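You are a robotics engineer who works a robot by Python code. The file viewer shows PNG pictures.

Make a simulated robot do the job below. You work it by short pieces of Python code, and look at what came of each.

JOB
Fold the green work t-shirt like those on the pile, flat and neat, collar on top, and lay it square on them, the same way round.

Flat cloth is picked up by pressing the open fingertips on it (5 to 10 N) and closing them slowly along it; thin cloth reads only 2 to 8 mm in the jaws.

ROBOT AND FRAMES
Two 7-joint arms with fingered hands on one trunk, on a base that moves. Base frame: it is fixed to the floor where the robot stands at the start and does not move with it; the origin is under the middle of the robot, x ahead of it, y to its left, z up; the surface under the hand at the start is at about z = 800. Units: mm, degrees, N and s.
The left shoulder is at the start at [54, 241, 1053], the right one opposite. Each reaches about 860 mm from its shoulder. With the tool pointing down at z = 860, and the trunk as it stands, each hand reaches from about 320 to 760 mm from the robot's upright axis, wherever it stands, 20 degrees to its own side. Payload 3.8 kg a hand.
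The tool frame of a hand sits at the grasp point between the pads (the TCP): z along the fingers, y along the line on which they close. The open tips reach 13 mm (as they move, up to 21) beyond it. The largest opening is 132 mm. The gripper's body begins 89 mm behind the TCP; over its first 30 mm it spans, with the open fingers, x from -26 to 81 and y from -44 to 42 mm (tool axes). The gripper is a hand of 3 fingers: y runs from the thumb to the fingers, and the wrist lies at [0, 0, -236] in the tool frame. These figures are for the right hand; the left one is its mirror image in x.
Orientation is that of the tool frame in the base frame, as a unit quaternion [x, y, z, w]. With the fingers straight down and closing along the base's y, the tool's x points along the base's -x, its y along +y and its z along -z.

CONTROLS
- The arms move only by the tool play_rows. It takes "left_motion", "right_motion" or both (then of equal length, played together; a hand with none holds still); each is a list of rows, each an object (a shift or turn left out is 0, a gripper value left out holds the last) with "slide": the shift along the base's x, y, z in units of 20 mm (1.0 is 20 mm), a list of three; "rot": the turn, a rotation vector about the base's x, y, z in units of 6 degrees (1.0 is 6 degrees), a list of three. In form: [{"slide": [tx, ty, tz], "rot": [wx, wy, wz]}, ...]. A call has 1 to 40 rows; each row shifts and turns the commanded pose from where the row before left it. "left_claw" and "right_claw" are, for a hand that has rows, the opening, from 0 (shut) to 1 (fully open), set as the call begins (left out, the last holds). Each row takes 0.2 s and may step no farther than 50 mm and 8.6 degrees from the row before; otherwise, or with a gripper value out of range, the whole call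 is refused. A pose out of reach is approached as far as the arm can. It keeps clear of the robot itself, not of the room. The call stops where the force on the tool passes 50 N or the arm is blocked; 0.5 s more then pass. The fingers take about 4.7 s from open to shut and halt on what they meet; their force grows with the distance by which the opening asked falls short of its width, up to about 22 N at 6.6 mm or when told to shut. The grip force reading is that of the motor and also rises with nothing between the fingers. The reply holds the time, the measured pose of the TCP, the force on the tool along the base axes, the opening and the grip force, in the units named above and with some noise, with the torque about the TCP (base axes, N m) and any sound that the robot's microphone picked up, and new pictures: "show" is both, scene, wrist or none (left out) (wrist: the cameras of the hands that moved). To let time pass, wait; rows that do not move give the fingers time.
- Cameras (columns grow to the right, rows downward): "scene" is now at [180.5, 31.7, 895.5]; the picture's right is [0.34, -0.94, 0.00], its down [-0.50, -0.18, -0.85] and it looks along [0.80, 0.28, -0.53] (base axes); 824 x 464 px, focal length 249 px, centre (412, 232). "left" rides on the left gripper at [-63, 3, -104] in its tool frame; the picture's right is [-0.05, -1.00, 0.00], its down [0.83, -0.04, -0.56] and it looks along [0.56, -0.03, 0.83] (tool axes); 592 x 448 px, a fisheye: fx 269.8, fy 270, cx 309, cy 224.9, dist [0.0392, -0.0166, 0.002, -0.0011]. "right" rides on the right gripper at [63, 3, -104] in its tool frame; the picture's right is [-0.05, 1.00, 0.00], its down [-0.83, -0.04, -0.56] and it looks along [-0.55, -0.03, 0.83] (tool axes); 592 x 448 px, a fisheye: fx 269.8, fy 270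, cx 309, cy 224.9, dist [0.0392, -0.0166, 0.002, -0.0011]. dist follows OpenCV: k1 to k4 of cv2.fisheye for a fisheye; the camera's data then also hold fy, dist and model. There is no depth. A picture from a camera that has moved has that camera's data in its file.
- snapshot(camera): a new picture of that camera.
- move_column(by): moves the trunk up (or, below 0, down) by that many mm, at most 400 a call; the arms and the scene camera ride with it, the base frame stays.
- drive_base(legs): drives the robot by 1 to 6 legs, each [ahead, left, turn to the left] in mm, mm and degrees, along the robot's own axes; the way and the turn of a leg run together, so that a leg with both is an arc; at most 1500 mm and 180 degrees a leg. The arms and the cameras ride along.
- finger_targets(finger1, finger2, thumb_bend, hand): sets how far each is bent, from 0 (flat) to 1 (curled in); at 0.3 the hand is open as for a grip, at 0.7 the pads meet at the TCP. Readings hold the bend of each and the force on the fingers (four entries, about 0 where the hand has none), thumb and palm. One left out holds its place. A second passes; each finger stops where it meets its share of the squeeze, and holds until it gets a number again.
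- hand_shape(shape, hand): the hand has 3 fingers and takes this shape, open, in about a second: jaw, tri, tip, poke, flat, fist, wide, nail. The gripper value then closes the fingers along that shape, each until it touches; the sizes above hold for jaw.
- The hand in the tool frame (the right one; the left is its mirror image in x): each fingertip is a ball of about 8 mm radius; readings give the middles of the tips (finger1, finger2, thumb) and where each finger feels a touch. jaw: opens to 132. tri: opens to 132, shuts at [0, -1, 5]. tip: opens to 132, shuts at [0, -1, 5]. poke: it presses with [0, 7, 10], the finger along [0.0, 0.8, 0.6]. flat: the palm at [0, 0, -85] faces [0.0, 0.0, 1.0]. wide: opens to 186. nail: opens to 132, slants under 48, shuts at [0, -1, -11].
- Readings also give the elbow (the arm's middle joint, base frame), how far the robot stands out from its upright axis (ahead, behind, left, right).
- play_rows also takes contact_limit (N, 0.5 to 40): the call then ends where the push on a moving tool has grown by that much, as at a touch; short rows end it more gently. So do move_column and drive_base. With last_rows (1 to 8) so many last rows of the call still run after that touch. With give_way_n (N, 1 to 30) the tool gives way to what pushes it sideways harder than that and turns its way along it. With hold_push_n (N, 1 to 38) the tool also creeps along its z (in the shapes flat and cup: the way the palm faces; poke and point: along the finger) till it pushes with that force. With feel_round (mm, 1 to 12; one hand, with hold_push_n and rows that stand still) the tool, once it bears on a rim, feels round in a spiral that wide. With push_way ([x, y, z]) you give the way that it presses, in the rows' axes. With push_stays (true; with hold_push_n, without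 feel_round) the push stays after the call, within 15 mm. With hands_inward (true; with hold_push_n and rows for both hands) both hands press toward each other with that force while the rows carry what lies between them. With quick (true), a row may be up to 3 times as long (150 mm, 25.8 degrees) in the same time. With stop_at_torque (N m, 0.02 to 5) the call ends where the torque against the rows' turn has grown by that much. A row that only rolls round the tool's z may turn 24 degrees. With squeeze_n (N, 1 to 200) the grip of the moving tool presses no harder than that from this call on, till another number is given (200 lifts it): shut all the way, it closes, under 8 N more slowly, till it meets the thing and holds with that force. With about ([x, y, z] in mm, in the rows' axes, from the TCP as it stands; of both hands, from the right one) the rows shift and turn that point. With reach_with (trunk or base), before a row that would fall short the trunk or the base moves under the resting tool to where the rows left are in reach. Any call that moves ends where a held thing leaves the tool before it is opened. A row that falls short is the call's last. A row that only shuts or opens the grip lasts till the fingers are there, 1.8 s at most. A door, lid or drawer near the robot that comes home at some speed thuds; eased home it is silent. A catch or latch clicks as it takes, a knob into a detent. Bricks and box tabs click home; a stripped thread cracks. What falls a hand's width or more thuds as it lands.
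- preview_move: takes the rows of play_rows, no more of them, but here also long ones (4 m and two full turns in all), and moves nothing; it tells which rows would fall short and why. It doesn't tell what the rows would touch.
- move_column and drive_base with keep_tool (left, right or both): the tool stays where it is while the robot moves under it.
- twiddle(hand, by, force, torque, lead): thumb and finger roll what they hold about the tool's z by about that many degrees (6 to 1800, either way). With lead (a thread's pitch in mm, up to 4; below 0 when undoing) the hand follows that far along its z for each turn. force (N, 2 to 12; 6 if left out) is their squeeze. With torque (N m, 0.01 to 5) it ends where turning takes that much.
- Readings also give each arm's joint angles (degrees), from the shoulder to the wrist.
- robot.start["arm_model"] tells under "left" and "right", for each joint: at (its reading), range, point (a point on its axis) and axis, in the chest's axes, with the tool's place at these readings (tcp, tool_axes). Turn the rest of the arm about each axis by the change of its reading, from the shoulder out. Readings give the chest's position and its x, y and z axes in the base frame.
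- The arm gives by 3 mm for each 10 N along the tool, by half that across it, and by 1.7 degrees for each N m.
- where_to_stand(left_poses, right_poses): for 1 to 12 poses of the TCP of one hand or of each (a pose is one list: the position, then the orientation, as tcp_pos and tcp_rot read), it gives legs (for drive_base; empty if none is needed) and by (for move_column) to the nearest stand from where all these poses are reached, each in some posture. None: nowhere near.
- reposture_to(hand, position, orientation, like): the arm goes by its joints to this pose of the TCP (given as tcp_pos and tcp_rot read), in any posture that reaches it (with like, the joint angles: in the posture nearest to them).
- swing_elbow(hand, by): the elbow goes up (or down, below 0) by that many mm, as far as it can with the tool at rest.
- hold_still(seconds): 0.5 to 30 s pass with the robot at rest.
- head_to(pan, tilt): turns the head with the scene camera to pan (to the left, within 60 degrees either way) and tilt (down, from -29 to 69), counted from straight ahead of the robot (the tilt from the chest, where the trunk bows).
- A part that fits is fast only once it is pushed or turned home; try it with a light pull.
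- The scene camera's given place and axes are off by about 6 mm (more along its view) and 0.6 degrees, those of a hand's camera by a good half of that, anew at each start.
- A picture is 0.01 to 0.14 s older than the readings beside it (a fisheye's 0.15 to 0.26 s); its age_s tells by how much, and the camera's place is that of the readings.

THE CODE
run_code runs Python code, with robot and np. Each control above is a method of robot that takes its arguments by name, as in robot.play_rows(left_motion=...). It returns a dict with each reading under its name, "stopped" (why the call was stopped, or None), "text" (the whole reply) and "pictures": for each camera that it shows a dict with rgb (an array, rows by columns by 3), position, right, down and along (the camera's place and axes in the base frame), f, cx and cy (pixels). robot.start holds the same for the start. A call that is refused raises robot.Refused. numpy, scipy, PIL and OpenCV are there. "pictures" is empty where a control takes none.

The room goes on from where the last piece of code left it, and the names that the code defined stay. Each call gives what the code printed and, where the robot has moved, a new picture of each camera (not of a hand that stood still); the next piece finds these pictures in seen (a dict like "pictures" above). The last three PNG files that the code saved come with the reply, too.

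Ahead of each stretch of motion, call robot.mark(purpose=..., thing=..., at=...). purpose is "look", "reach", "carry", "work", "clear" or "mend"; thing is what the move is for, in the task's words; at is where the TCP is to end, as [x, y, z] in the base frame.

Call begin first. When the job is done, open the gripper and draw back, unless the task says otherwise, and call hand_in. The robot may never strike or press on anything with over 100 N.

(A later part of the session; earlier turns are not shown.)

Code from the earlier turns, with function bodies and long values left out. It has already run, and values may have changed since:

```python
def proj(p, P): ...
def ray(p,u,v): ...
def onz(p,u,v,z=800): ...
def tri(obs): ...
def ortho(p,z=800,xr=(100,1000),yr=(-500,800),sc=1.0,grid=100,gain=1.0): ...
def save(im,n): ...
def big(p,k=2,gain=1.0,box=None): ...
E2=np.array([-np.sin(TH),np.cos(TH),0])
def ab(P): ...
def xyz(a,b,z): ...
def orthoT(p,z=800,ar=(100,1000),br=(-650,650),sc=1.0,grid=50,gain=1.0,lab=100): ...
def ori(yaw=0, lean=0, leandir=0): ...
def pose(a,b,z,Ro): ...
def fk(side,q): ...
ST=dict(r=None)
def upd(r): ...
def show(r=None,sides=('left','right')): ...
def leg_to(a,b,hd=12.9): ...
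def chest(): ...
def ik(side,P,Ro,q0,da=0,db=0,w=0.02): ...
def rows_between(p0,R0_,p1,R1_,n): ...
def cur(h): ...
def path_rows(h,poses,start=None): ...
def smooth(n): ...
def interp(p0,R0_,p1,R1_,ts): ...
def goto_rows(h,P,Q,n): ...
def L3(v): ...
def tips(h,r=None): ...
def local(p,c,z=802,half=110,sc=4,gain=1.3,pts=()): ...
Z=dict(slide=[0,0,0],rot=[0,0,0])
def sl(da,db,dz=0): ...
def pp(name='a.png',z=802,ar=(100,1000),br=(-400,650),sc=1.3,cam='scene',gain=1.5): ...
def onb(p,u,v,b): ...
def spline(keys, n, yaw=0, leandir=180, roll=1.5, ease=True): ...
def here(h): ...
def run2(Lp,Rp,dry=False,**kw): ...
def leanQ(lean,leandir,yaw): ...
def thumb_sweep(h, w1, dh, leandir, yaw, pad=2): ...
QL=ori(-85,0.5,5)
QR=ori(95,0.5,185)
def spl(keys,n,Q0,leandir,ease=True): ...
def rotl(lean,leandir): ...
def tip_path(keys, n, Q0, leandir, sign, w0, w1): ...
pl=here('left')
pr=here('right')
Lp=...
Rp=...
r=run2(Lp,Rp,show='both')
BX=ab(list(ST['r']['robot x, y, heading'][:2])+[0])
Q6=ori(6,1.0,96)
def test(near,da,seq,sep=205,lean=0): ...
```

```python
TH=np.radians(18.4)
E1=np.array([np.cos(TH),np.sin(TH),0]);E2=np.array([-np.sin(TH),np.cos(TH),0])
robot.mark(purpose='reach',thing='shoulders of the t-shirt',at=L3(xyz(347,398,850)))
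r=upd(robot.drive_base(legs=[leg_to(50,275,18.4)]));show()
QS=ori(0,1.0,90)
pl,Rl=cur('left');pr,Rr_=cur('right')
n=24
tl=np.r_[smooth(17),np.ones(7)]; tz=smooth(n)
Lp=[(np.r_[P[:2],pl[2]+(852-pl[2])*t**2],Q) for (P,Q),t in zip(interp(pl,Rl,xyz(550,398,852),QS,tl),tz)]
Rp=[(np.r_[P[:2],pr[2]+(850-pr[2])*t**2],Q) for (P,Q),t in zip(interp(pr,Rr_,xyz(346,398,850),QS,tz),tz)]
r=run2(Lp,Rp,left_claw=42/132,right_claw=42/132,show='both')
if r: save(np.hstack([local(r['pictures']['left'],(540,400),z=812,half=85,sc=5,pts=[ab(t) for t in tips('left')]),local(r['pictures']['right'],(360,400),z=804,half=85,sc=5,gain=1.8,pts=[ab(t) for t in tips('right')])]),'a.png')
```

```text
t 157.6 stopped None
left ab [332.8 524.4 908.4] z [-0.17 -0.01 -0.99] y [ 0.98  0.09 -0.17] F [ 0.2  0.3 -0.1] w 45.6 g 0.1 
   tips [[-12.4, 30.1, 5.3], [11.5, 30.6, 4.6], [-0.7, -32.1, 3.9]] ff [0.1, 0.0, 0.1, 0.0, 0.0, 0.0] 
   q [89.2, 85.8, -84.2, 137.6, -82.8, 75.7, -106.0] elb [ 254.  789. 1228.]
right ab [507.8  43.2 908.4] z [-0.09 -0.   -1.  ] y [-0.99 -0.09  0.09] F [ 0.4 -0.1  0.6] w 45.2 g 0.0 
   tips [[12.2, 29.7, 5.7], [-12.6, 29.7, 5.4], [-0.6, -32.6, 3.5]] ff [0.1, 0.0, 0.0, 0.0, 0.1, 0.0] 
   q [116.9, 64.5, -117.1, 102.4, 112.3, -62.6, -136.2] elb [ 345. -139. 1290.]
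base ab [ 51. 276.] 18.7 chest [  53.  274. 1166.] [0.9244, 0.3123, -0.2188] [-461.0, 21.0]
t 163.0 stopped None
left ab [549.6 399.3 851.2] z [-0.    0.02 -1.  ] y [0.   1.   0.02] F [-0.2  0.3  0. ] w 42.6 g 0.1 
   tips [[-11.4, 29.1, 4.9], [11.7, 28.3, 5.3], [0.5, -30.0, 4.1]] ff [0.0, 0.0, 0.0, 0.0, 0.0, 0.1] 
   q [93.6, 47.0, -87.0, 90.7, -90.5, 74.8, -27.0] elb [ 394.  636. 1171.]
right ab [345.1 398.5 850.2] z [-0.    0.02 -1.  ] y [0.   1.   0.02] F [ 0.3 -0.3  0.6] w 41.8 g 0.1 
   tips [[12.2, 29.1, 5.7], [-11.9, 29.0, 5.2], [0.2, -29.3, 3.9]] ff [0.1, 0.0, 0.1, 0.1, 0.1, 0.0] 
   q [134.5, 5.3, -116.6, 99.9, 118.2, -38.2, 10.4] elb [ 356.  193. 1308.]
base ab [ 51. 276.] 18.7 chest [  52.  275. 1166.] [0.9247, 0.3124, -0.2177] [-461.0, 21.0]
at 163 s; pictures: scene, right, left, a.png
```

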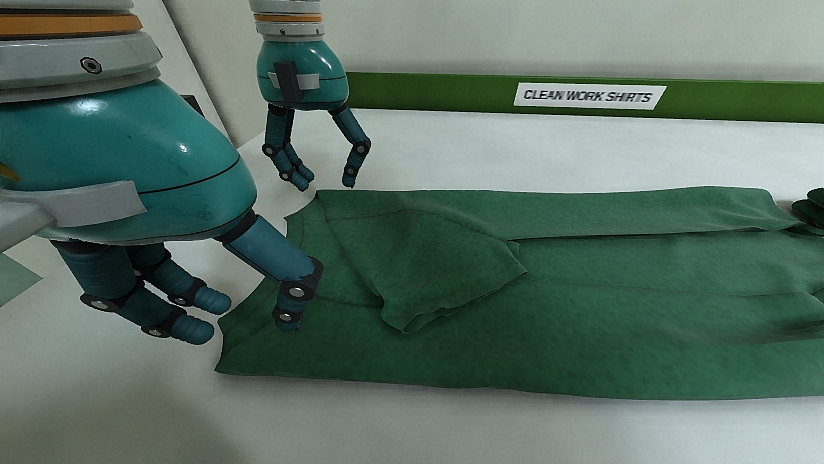

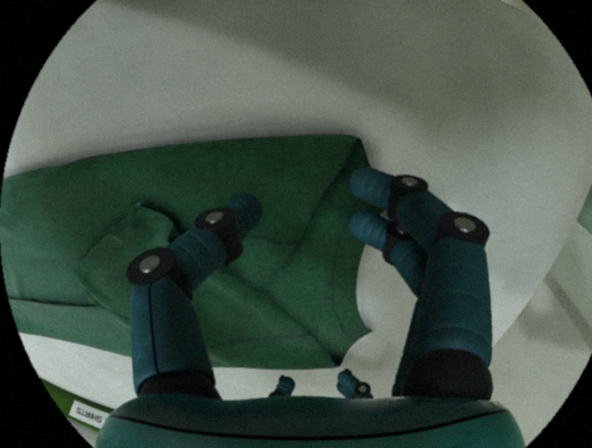

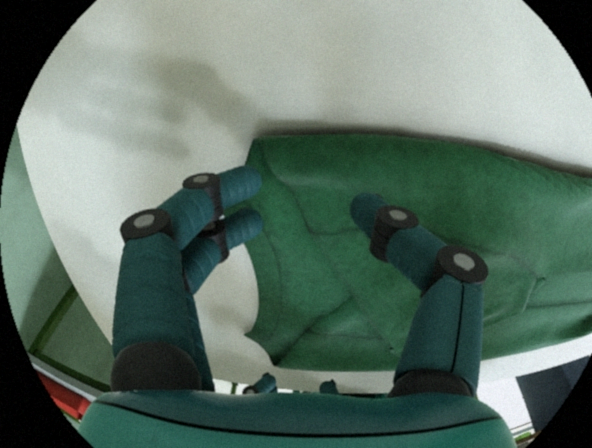

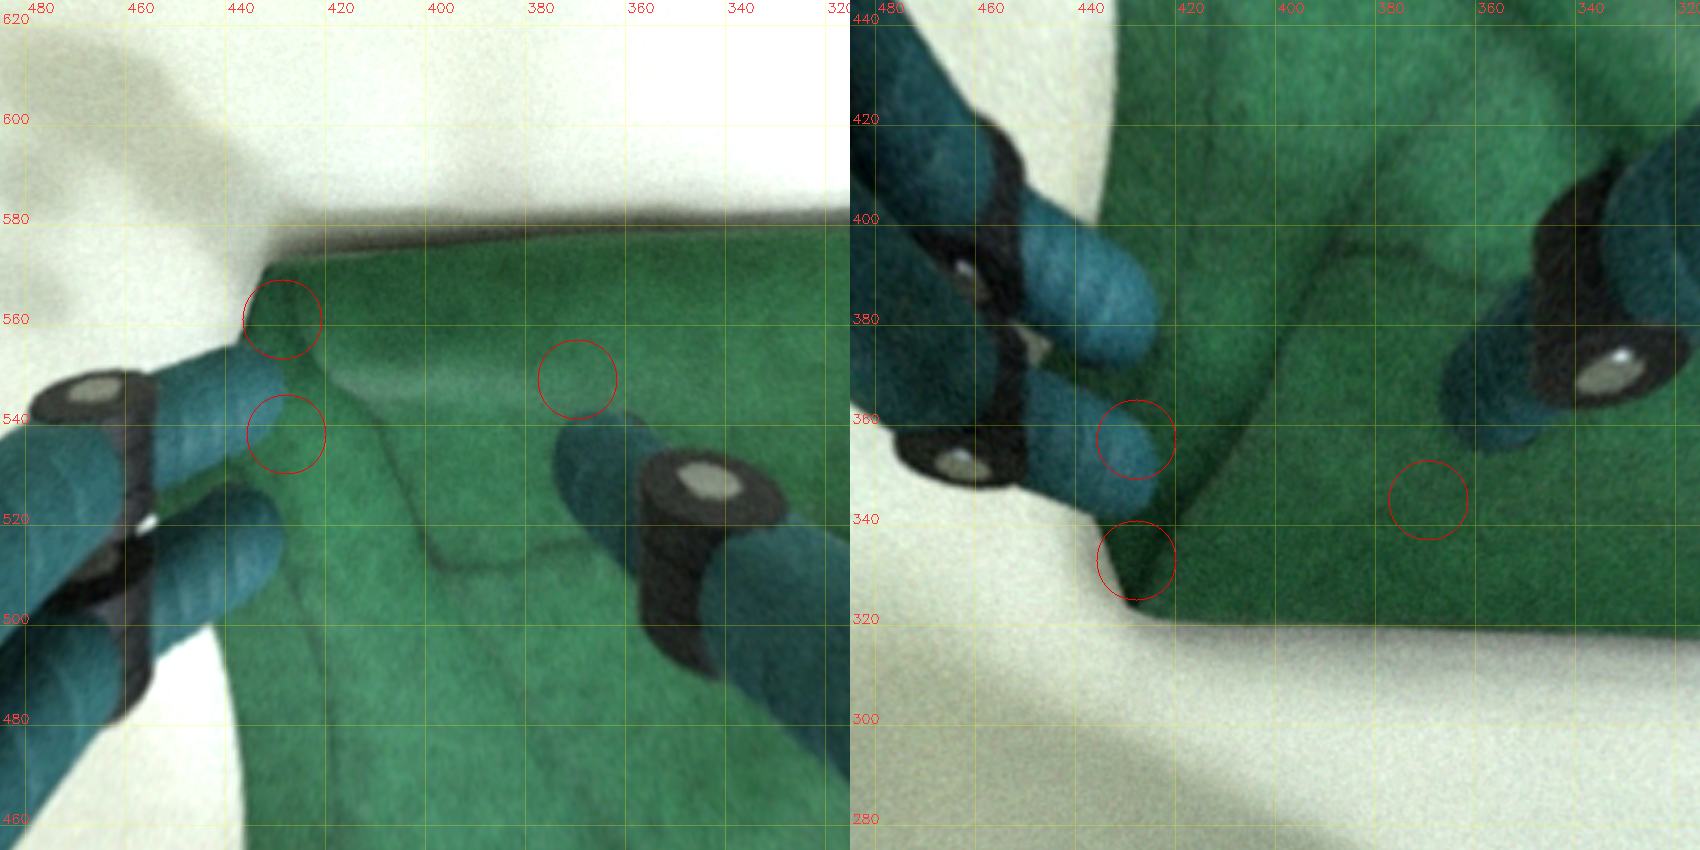

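```python
QS=ori(0,-1.5,90)
pl,Rl=cur('left');pr,Rr_=cur('right')
Lp=interp(pl,Rl,xyz(549,400,825),QS,smooth(6));Rp=interp(pr,Rr_,xyz(346,399,819),QS,smooth(6))
r=run2(Lp,Rp,contact_limit=5)
r=upd(robot.play_rows(left_motion=[Z]*8,right_motion=[Z]*8,hold_push_n=8,show='wrist'));show()
A=np.hstack([big(r['pictures']['left'],3,1.5,(170,110,450,310)),big(r['pictures']['right'],3,2.2,(170,110,450,310))])
r=upd(robot.play_rows(left_motion=[sl(0,-2.2)]*8+[Z]*3,right_motion=[sl(0,-2.2)]*8+[Z]*3,left_claw=0,right_claw=0,hold_push_n=8,show='wrist'));show()
save(np.vstack([A,np.hstack([big(r['pictures']['left'],3,1.5,(170,110,450,310)),big(r['pictures']['right'],3,2.2,(170,110,450,310))])]),'a.png')
```

```text
t 164.8 stopped None
left ab [549.6 399.6 825.6] z [ 0.   -0.03 -1.  ] y [-0.    1.   -0.03] F [0.  0.  0.3] w 42.6 g 0.1 
   tips [[-11.4, 29.1, 4.9], [11.7, 28.3, 5.3], [0.5, -30.0, 4.1]] ff [0.0, 0.0, 0.0, 0.0, 0.1, 0.1] 
   q [90.3, 47.2, -87.0, 89.9, -91.7, 70.7, -28.1] elb [ 390.  642. 1154.]
right ab [346.3 399.5 819. ] z [ 0.01 -0.03 -1.  ] y [-0.    1.   -0.03] F [ 0.2 -0.3  0.5] w 41.8 g 0.0 
   tips [[12.2, 29.1, 5.7], [-11.9, 29.0, 5.2], [0.2, -29.3, 3.9]] ff [0.0, 0.0, 0.0, 0.0, 0.1, 0.0] 
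   q [132.3, 0.3, -119.2, 95.4, 118.5, -38.7, 10.1] elb [ 353.  213. 1284.]
base ab [ 51. 276.] 18.7 chest [  52.  275. 1166.] [0.9246, 0.3124, -0.2179] [-461.0, 21.0]
t 166.9 stopped None
left ab [549.1 399.  818.4] z [ 0.   -0.03 -1.  ] y [-0.    1.   -0.03] F [-0.3  1.1  7.5] w 41.0 g 0.2 
   tips [[-11.4, 29.1, 4.9], [11.7, 28.3, 5.3], [0.5, -30.0, 4.1]] ff [0.0, 0.1, 0.0, 0.0, 0.0, 0.0] 
   q [89.7, 46.7, -87.2, 89.5, -92.3, 70.2, -28.1] elb [ 391.  640. 1150.]
right ab [346.  399.4 814.3] z [ 0.01 -0.02 -1.  ] y [-0.    1.   -0.02] F [ 0.3 -0.2  6.9] w 42.2 g 0.0 
   tips [[11.1, 29.0, 4.4], [-11.9, 29.0, 5.2], [0.2, -29.3, 3.9]] ff [0.0, 0.1, 0.0, 0.1, 0.0, 0.0] 
   q [131.8, -0.1, -119.6, 95.2, 117.7, -38.1, 10.7] elb [ 354.  214. 1281.]
base ab [ 51. 276.] 18.7 chest [  52.  275. 1166.] [0.9247, 0.3125, -0.2176] [-461.0, 21.0]
t 169.6 stopped None
left ab [549.7 380.9 817.7] z [ 0.   -0.03 -1.  ] y [-0.    1.   -0.03] F [-0.3  0.1  5.4] w 5.7 g 22.2 
   tips [[-11.8, 1.4, 4.3], [12.1, 0.9, 3.3], [-0.2, -17.1, 2.6]] ff [0.0, 0.1, 0.0, 0.0, 0.0, 0.0] 
   q [90.1, 44.2, -87.0, 88.2, -92.5, 70.4, -26.9] elb [ 396.  627. 1147.]
right ab [347.  382.8 814.2] z [ 0.01 -0.02 -1.  ] y [-0.    1.   -0.02] F [0.8 1.6 7.5] w 3.0 g 10.9 
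   tips [[11.6, 3.5, 6.1], [-12.1, 5.0, 6.1], [0.4, -19.2, 4.8]] ff [0.0, 0.0, 0.0, 0.0, 0.0, 0.0] 
   q [132.3, 1.7, -120.8, 98.6, 116.0, -36.3, 12.0] elb [ 356.  206. 1287.]
base ab [ 51. 276.] 18.7 chest [  52.  275. 1166.] [0.9247, 0.3123, -0.2177] [-461.0, 21.0]
at 170 s; pictures: scene, right, left, a.png
```

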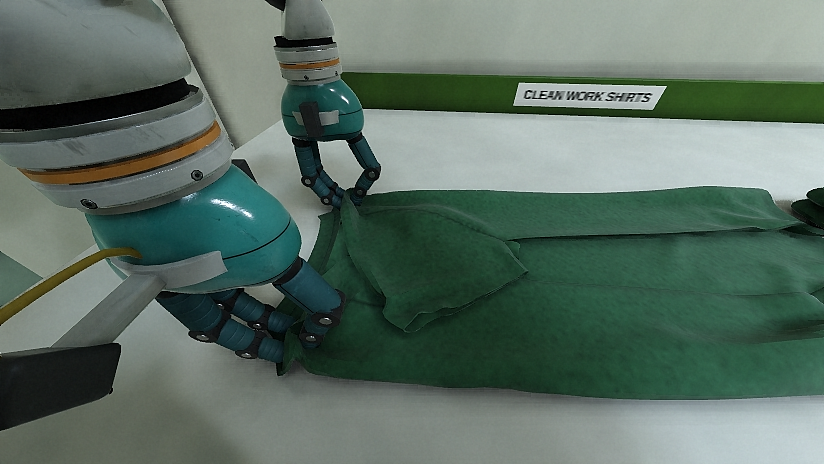

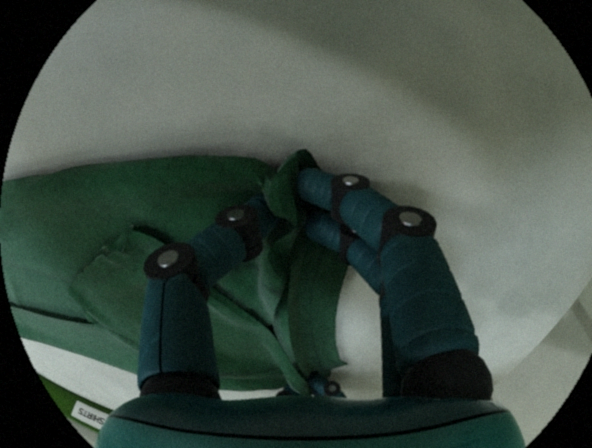

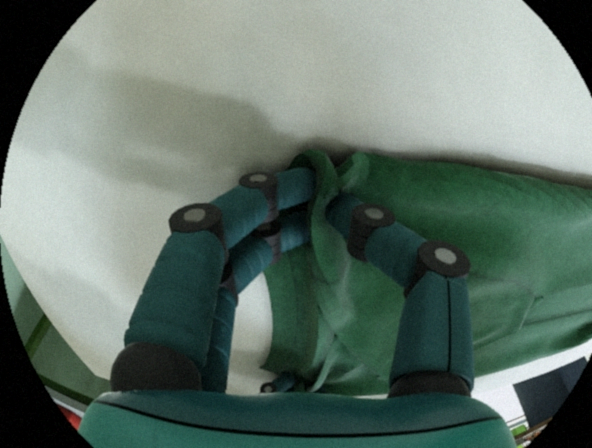

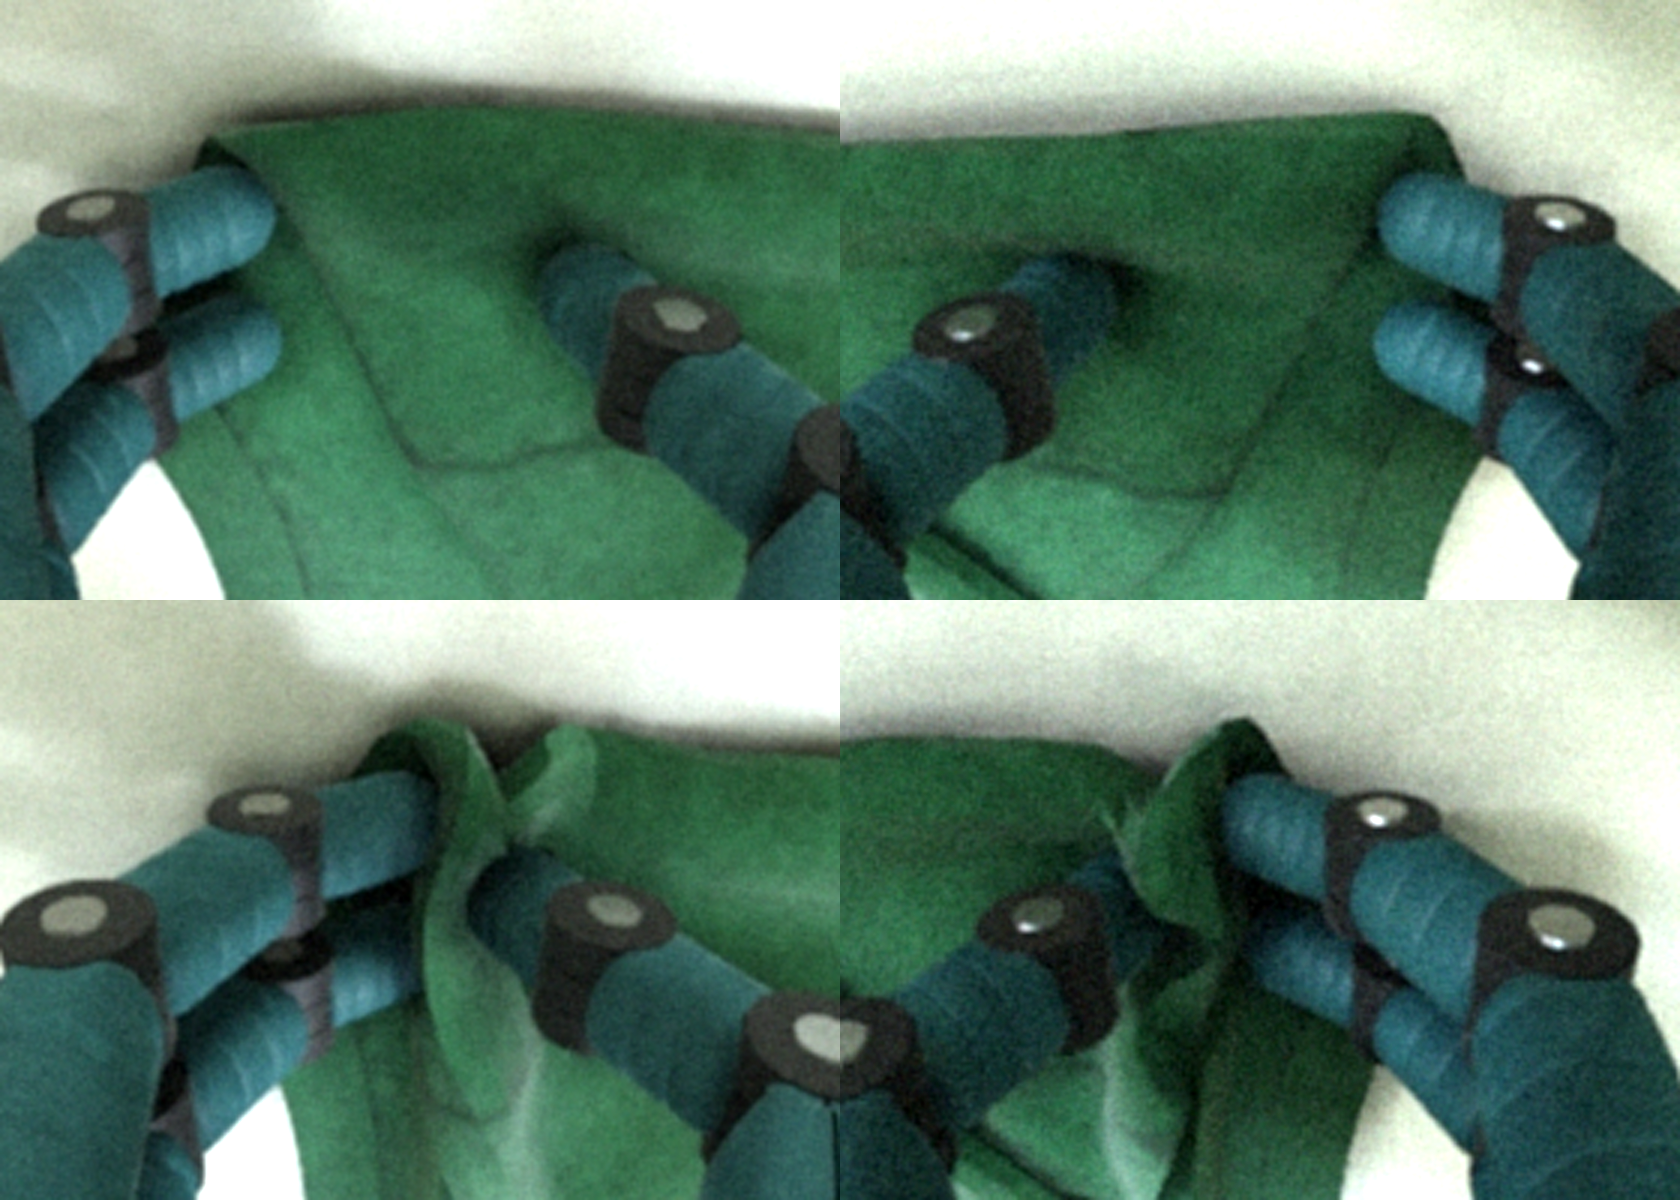

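```python
robot.mark(purpose='work',thing='t-shirt, folded in half',at=L3(xyz(346,464,840)))
Lp=spl([here('left')+[0],(549.5,392,832,0),(550,425,842,0),(550,464,844,0)],12,QS,90)
Rp=spl([here('right')+[0],(346.5,393,828,0),(346,426,838,0),(346,465,840,0)],12,QS,90)
r=run2(Lp,Rp,show='both')
if r:
    pp('b.png',z=808,ar=(250,750),br=(-350,600),sc=1.5,cam=r['pictures']['scene'])
```

```text
t 172.5 stopped None
left ab [549.6 465.  842.2] z [ 0.   -0.03 -1.  ] y [-0.    1.   -0.03] F [-1.  -0.1  0. ] w 5.3 g 21.9 
   tips [[-12.1, 1.9, 4.0], [12.1, 0.9, 3.3], [0.2, -15.8, 3.0]] ff [0.0, 0.1, 0.0, 0.1, 0.0, 0.1] 
   q [88.9, 57.0, -85.5, 94.0, -90.2, 71.3, -34.3] elb [ 365.  690. 1168.]
right ab [345.4 463.8 837.3] z [-0.   -0.03 -1.  ] y [-0.    1.   -0.03] F [ 1.2 -0.5  0.3] w 2.7 g 22.1 
   tips [[11.9, 2.0, 5.2], [-12.0, 2.8, 5.0], [-0.4, -15.6, 4.2]] ff [0.1, 0.1, 0.0, 0.0, 0.0, 0.0] 
   q [129.9, -5.2, -112.1, 81.2, 122.5, -49.6, 5.2] elb [ 343.  237. 1261.]
base ab [ 51. 276.] 18.7 chest [  52.  275. 1166.] [0.9246, 0.3124, -0.218] [-461.0, 21.0]
at 173 s; pictures: scene, right, left, b.png
```

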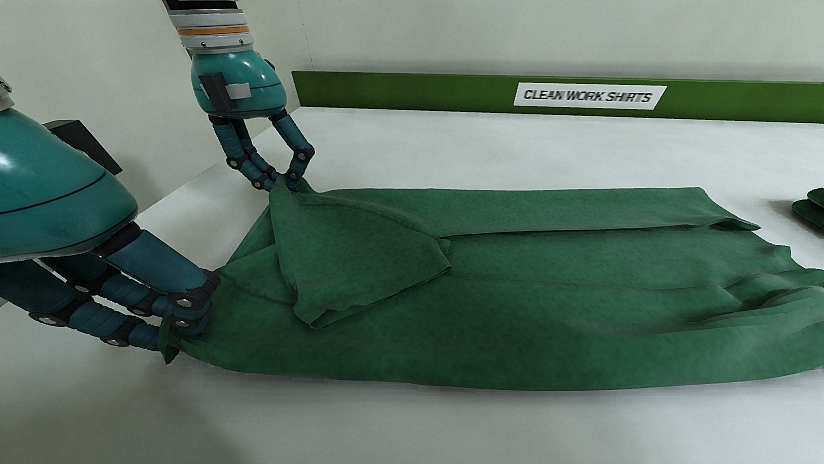

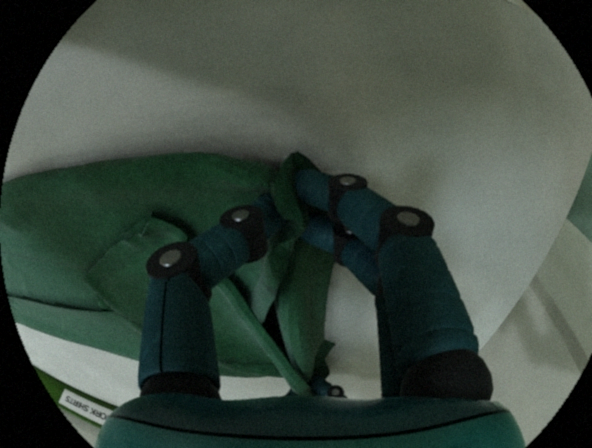

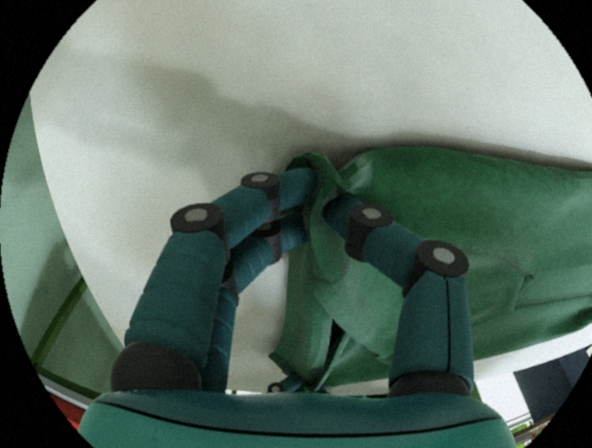

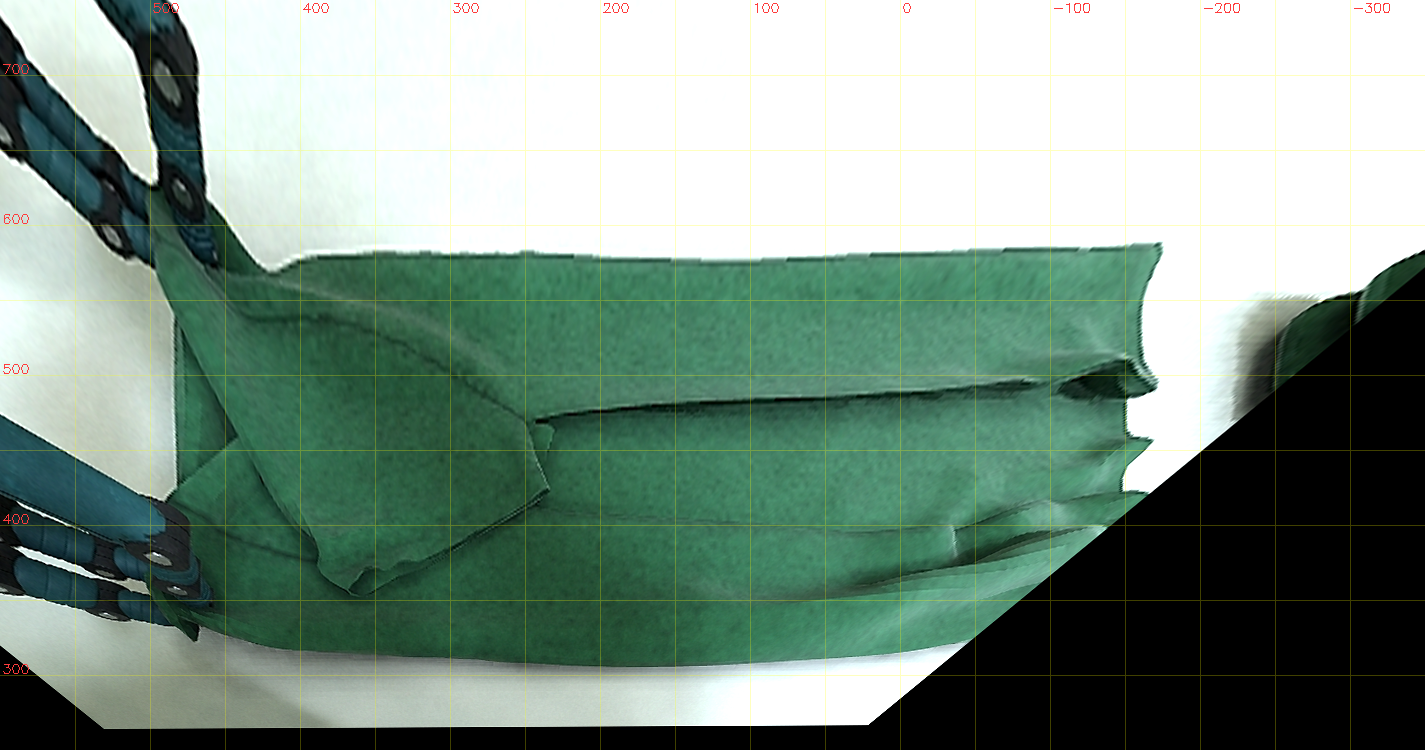

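```python
robot.mark(purpose='work',thing='t-shirt, folded in half',at=L3(xyz(346,-40,850)))
Lp=spl([here('left')+[0],(549,420,818+70,3),(548,350,818+126,6),(548,270,818+190,9),(548,197,818+240,12)],24,QS,90)
Rp=spl([here('right')+[0],(346,420,813+70,3),(346.5,350,813+126,6),(346.5,270,813+190,9),(346.5,197,813+240,12)],24,QS,90)
r=run2(Lp,Rp,show='both')
```

```text
t 177.9 stopped None
left ab [ 547.9  196.6 1057.1] z [-0.    0.19 -0.98] y [0.   0.98 0.19] F [-0.6 -0.2 -0.6] w 4.9 g 21.8 
   tips [[-12.1, 1.9, 4.0], [11.6, 0.8, 4.7], [0.2, -15.8, 3.0]] ff [0.0, 0.0, 0.0, 0.0, 0.0, 0.0] 
   q [120.7, 12.0, -80.6, 50.3, -77.1, 102.1, -27.2] elb [ 390.  406. 1267.]
right ab [ 346.4  197.  1052.3] z [-0.    0.18 -0.98] y [0.   0.98 0.18] F [ 0.8 -0.2  0.2] w 2.7 g 22.3 
   tips [[11.9, 1.5, 5.7], [-12.0, 2.8, 5.0], [-0.4, -15.6, 4.2]] ff [0.1, 0.0, 0.0, 0.0, 0.0, 0.0] 
   q [147.9, 64.7, -113.9, 134.9, 124.9, -51.8, -10.4] elb [ 279. -108. 1411.]
base ab [ 51. 276.] 18.7 chest [  52.  275. 1166.] [0.9251, 0.3126, -0.2158] [-461.0, 21.0]
at 178 s; pictures: scene, right, left
```

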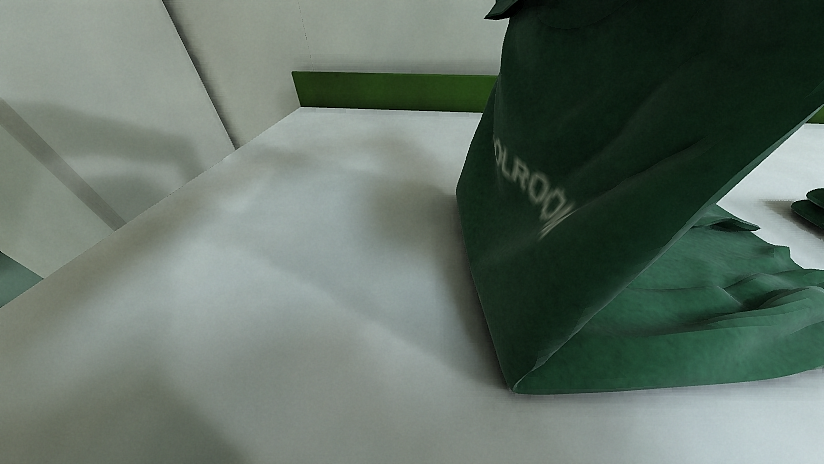

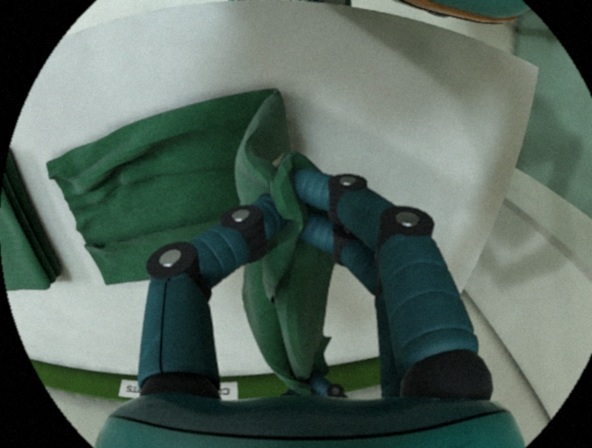

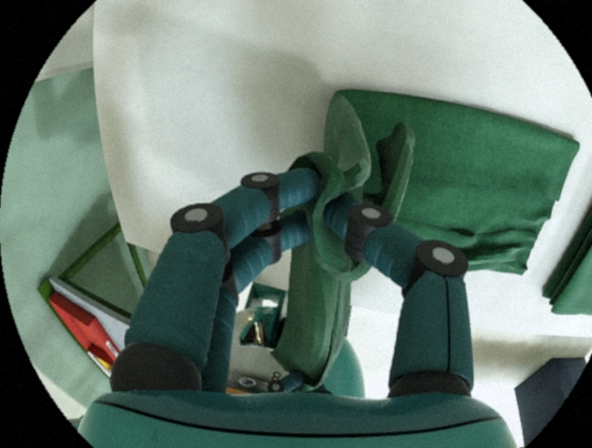

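```python
r=upd(robot.drive_base(legs=[leg_to(56,-10,18.4)],keep_tool='both'));show()
save(big(r['pictures']['scene'],2,2.2),'a.png')
```

```text
t 187.3 stopped None
left ab [ 547.8  192.4 1056.9] z [-0.    0.19 -0.98] y [0.01 0.98 0.19] F [-0.9 -0.  -0.6] w 4.9 g 21.9 
   tips [[-12.1, 1.9, 4.0], [11.6, 0.8, 4.7], [0.2, -15.8, 3.0]] ff [0.0, 0.0, 0.0, 0.0, 0.0, 0.0] 
   q [110.4, 60.6, -80.2, 94.2, -79.1, 100.1, -33.6] elb [ 365.  383. 1276.]
right ab [ 346.5  193.6 1052.5] z [-0.    0.18 -0.98] y [0.   0.98 0.18] F [ 1.  -0.2 -0.1] w 2.7 g 22.1 
   tips [[11.9, 1.5, 5.7], [-12.0, 2.8, 5.0], [-0.4, -15.6, 4.2]] ff [0.1, 0.0, 0.1, 0.0, 0.0, 0.1] 
   q [147.5, 14.8, -99.4, 90.3, 136.7, -54.4, -1.5] elb [ 318. -127. 1393.]
base ab [ 57. -15.] 18.1 chest [  56.  -13. 1166.] [0.9278, 0.3025, -0.2182] [-461.0, 21.0]
at 187 s; pictures: scene, right, left, a.png
```

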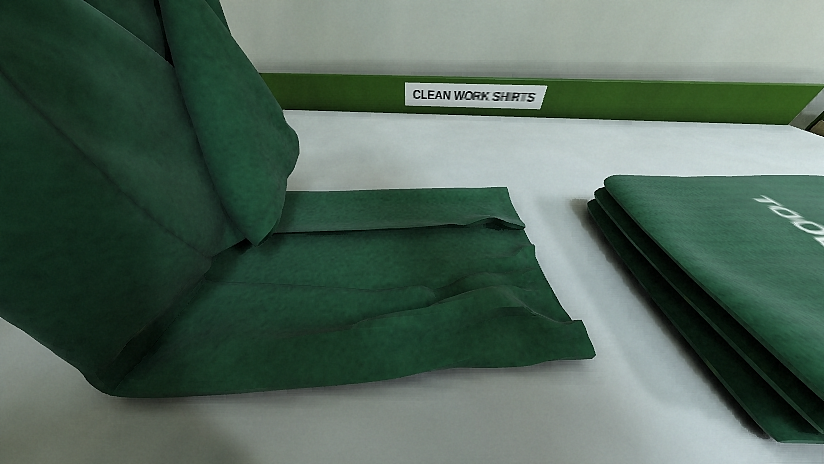

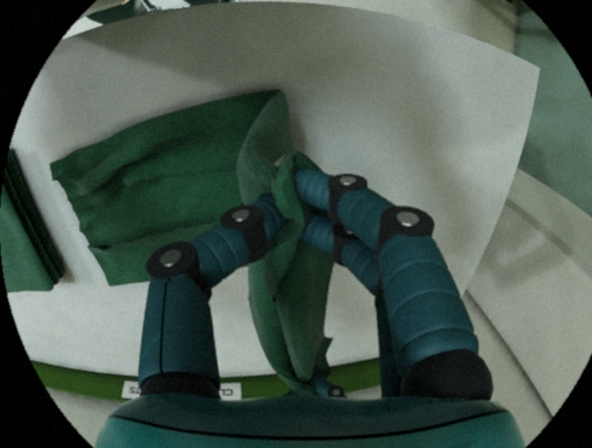

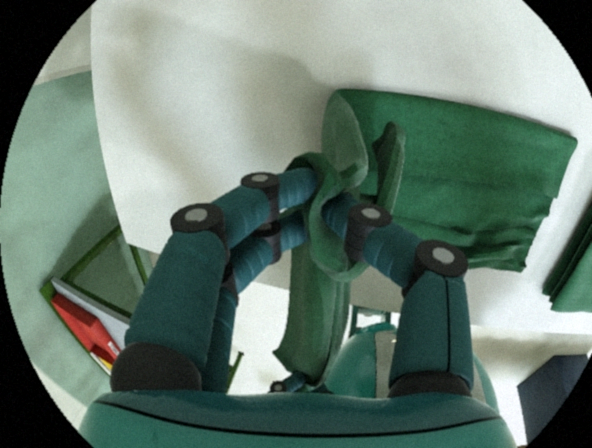

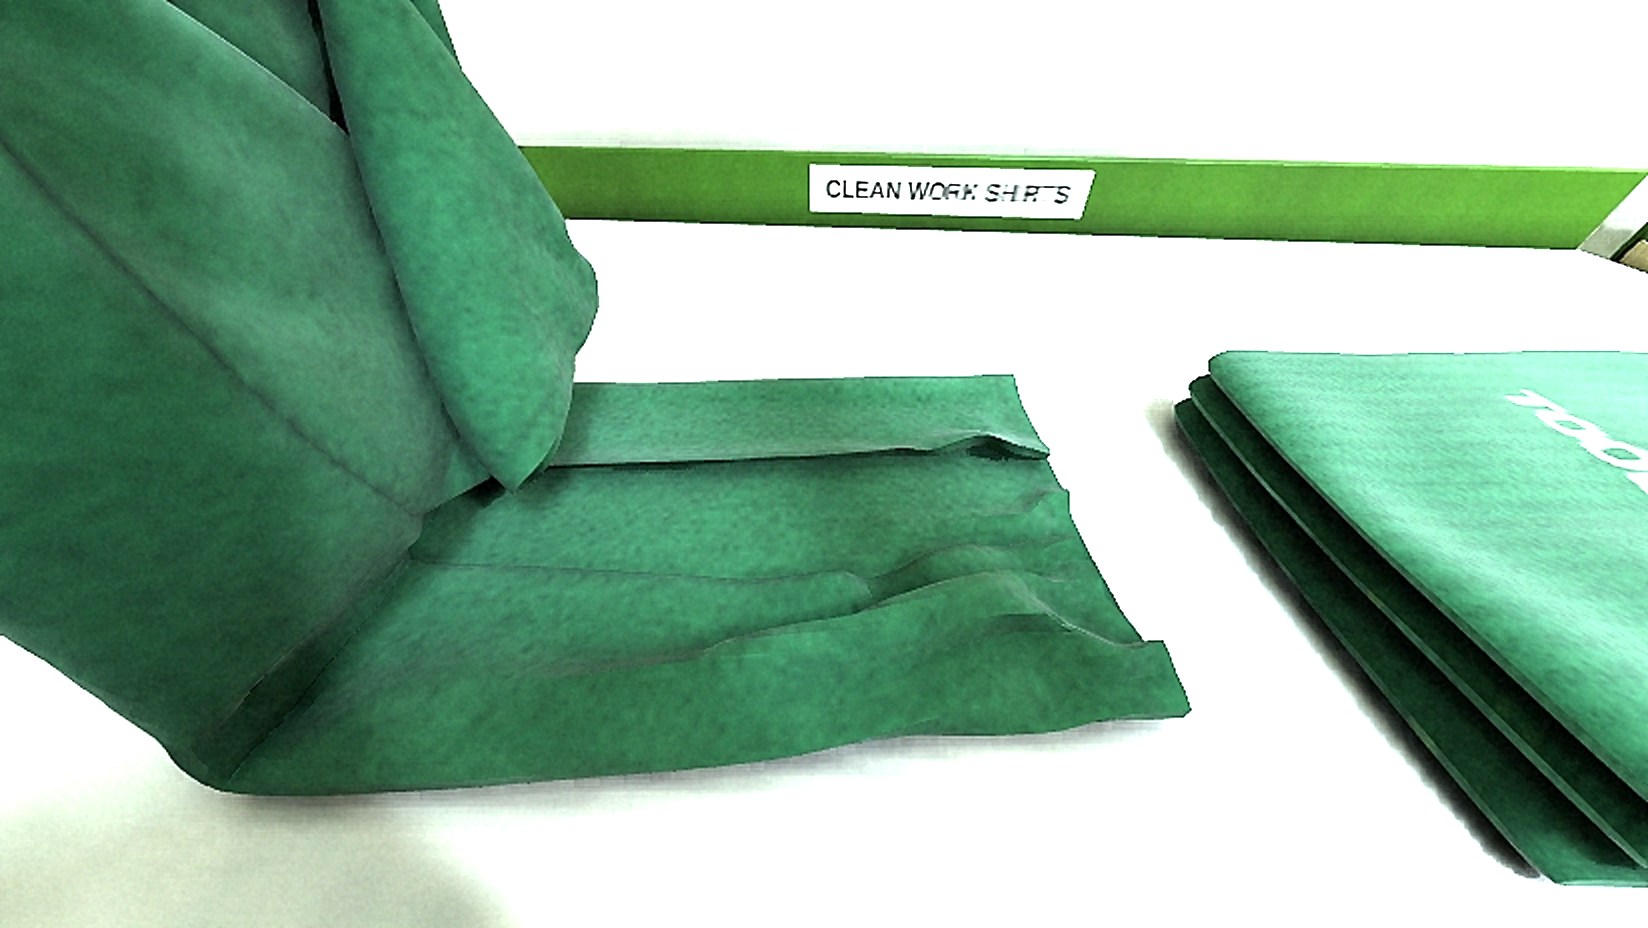

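```python
P9=dict(seen)
save(big(P9['left'],5,1.8,(290,70,490,300)),'a.png')
for o in ([(P9['scene'],298,145),(P9['left'],389,123)],[(P9['scene'],257,245),(P9['left'],385,195)]):
    X,e=tri(o);print(ab(X).round(),np.round(e,1))
save(orthoT(P9['scene'],806,(250,700),(-500,300),1.6,gain=1.6,lab=50),'b.png')
```

```text
[562. 138. 885.] [7.4 7.4]
[444. 138. 829.] [12.6 12.6]
at 187 s; pictures: a.png, b.png
```

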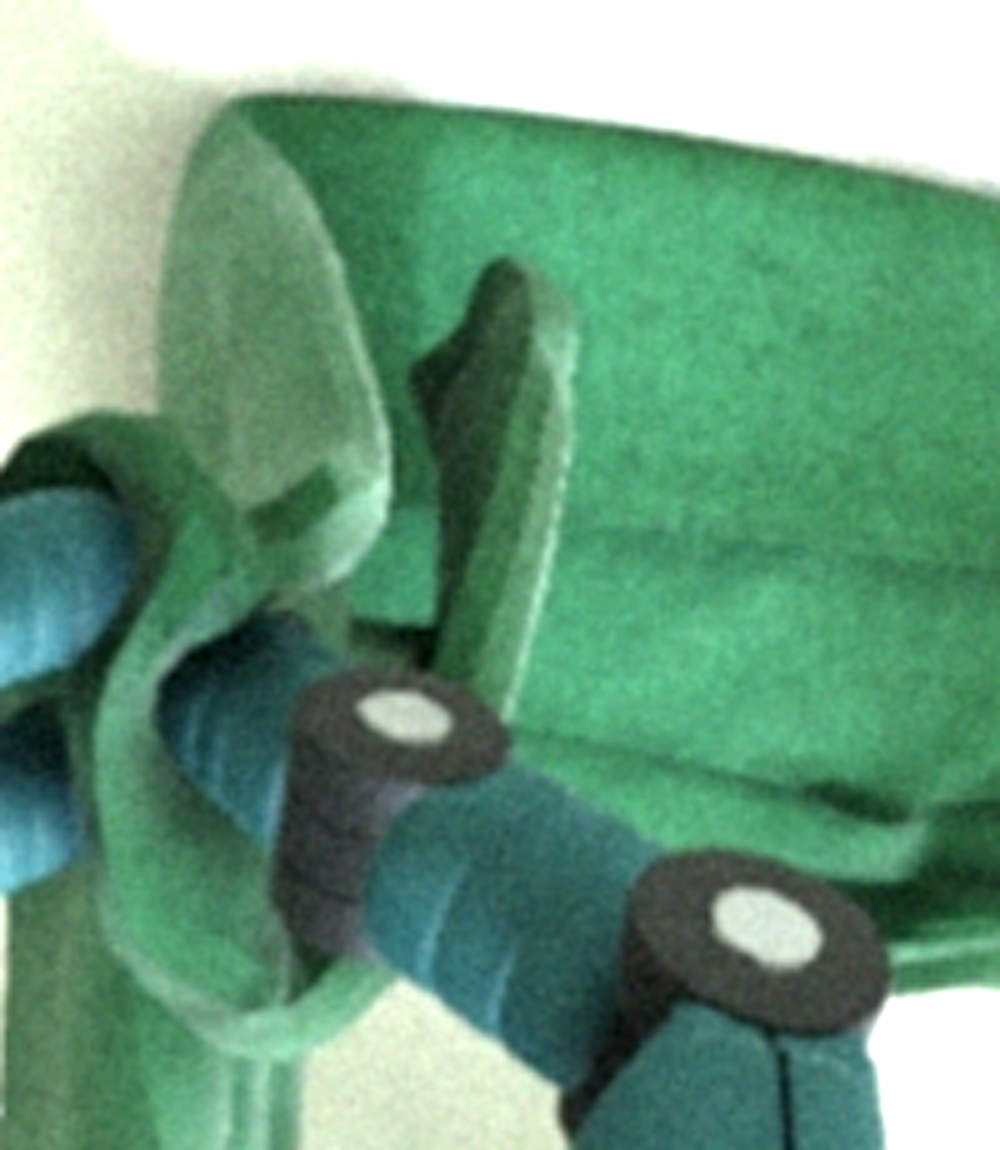

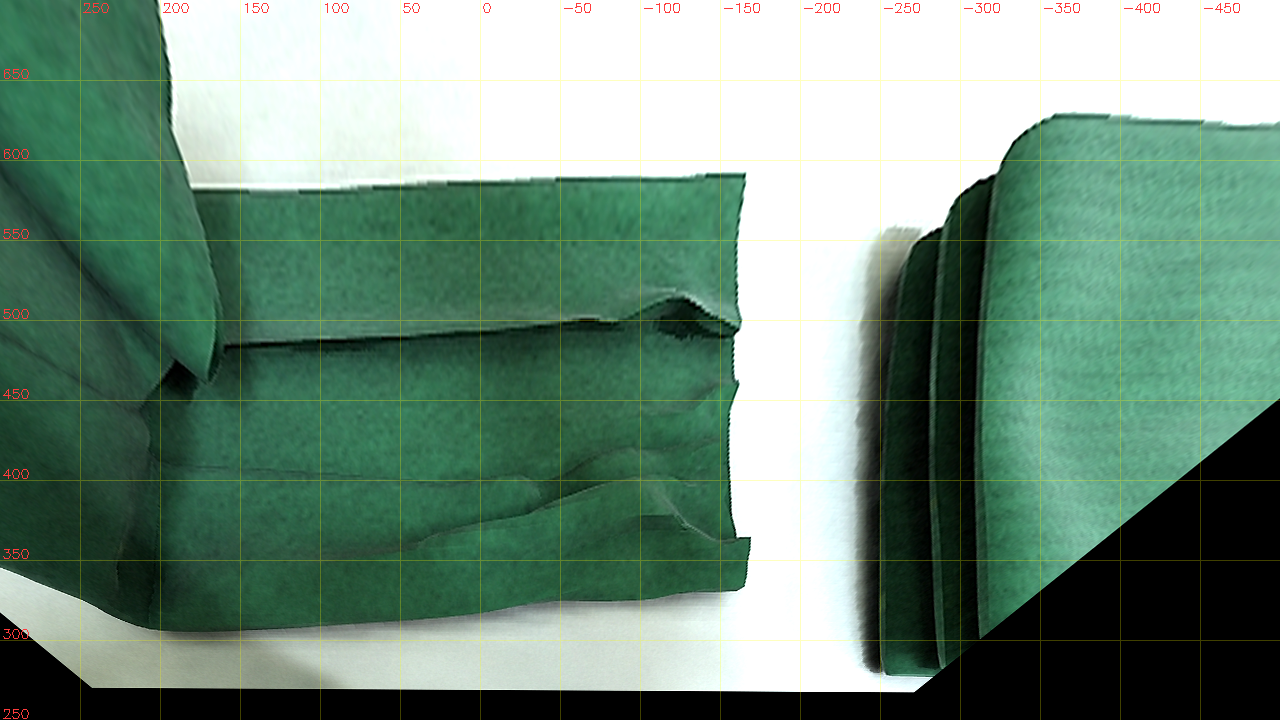

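```python
Lp=spl([here('left')+[12],(550,125,818+190,17),(552,60,818+128,22),(554,5,818+76,26),(555,-28,818+48,28)],24,QS,90)
Rp=spl([here('right')+[12],(348,126,813+190,17),(350,61,813+128,22),(352,6,813+76,26),(353,-27,813+48,28)],24,QS,90)
r=run2(Lp,Rp,show='both')
if r:
    save(np.hstack([orthoT(r['pictures']['left'],815,(280,640),(-200,240),2,gain=1.4,lab=50),orthoT(r['pictures']['right'],810,(280,640),(-200,240),2,gain=2.0,lab=50)]),'b.png')
    save(big(r['pictures']['scene'],2,2.0),'a.png')
```

```text
t 193.6 stopped None
left ab [554.7 -27.7 865.6] z [-0.01  0.44 -0.9 ] y [-0.    0.9   0.44] F [-1.   0.3 -0.5] w 4.9 g 22.2 
   tips [[-12.1, 1.9, 4.0], [11.6, 0.8, 4.7], [0.1, -15.0, 3.0]] ff [0.1, 0.0, 0.0, 0.1, 0.0, 0.1] 
   q [103.7, 6.5, -92.5, 50.7, -90.6, 97.7, -24.7] elb [ 406.  114. 1156.]
right ab [352.7 -27.3 861.3] z [ 0.    0.45 -0.9 ] y [0.   0.9  0.45] F [ 1.3 -0.1  0.5] w 2.7 g 21.6 
   tips [[11.9, 1.5, 5.7], [-12.0, 2.8, 5.0], [0.1, -14.9, 3.5]] ff [0.0, 0.0, 0.1, 0.0, 0.1, 0.1] 
   q [139.2, 25.1, -146.6, 132.2, 137.7, 15.9, -31.6] elb [ 367. -208. 1362.]
base ab [ 57. -15.] 18.1 chest [  56.  -13. 1166.] [0.9277, 0.3025, -0.2187] [-461.0, 21.0]
at 194 s; pictures: scene, right, left, b.png, a.png
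```

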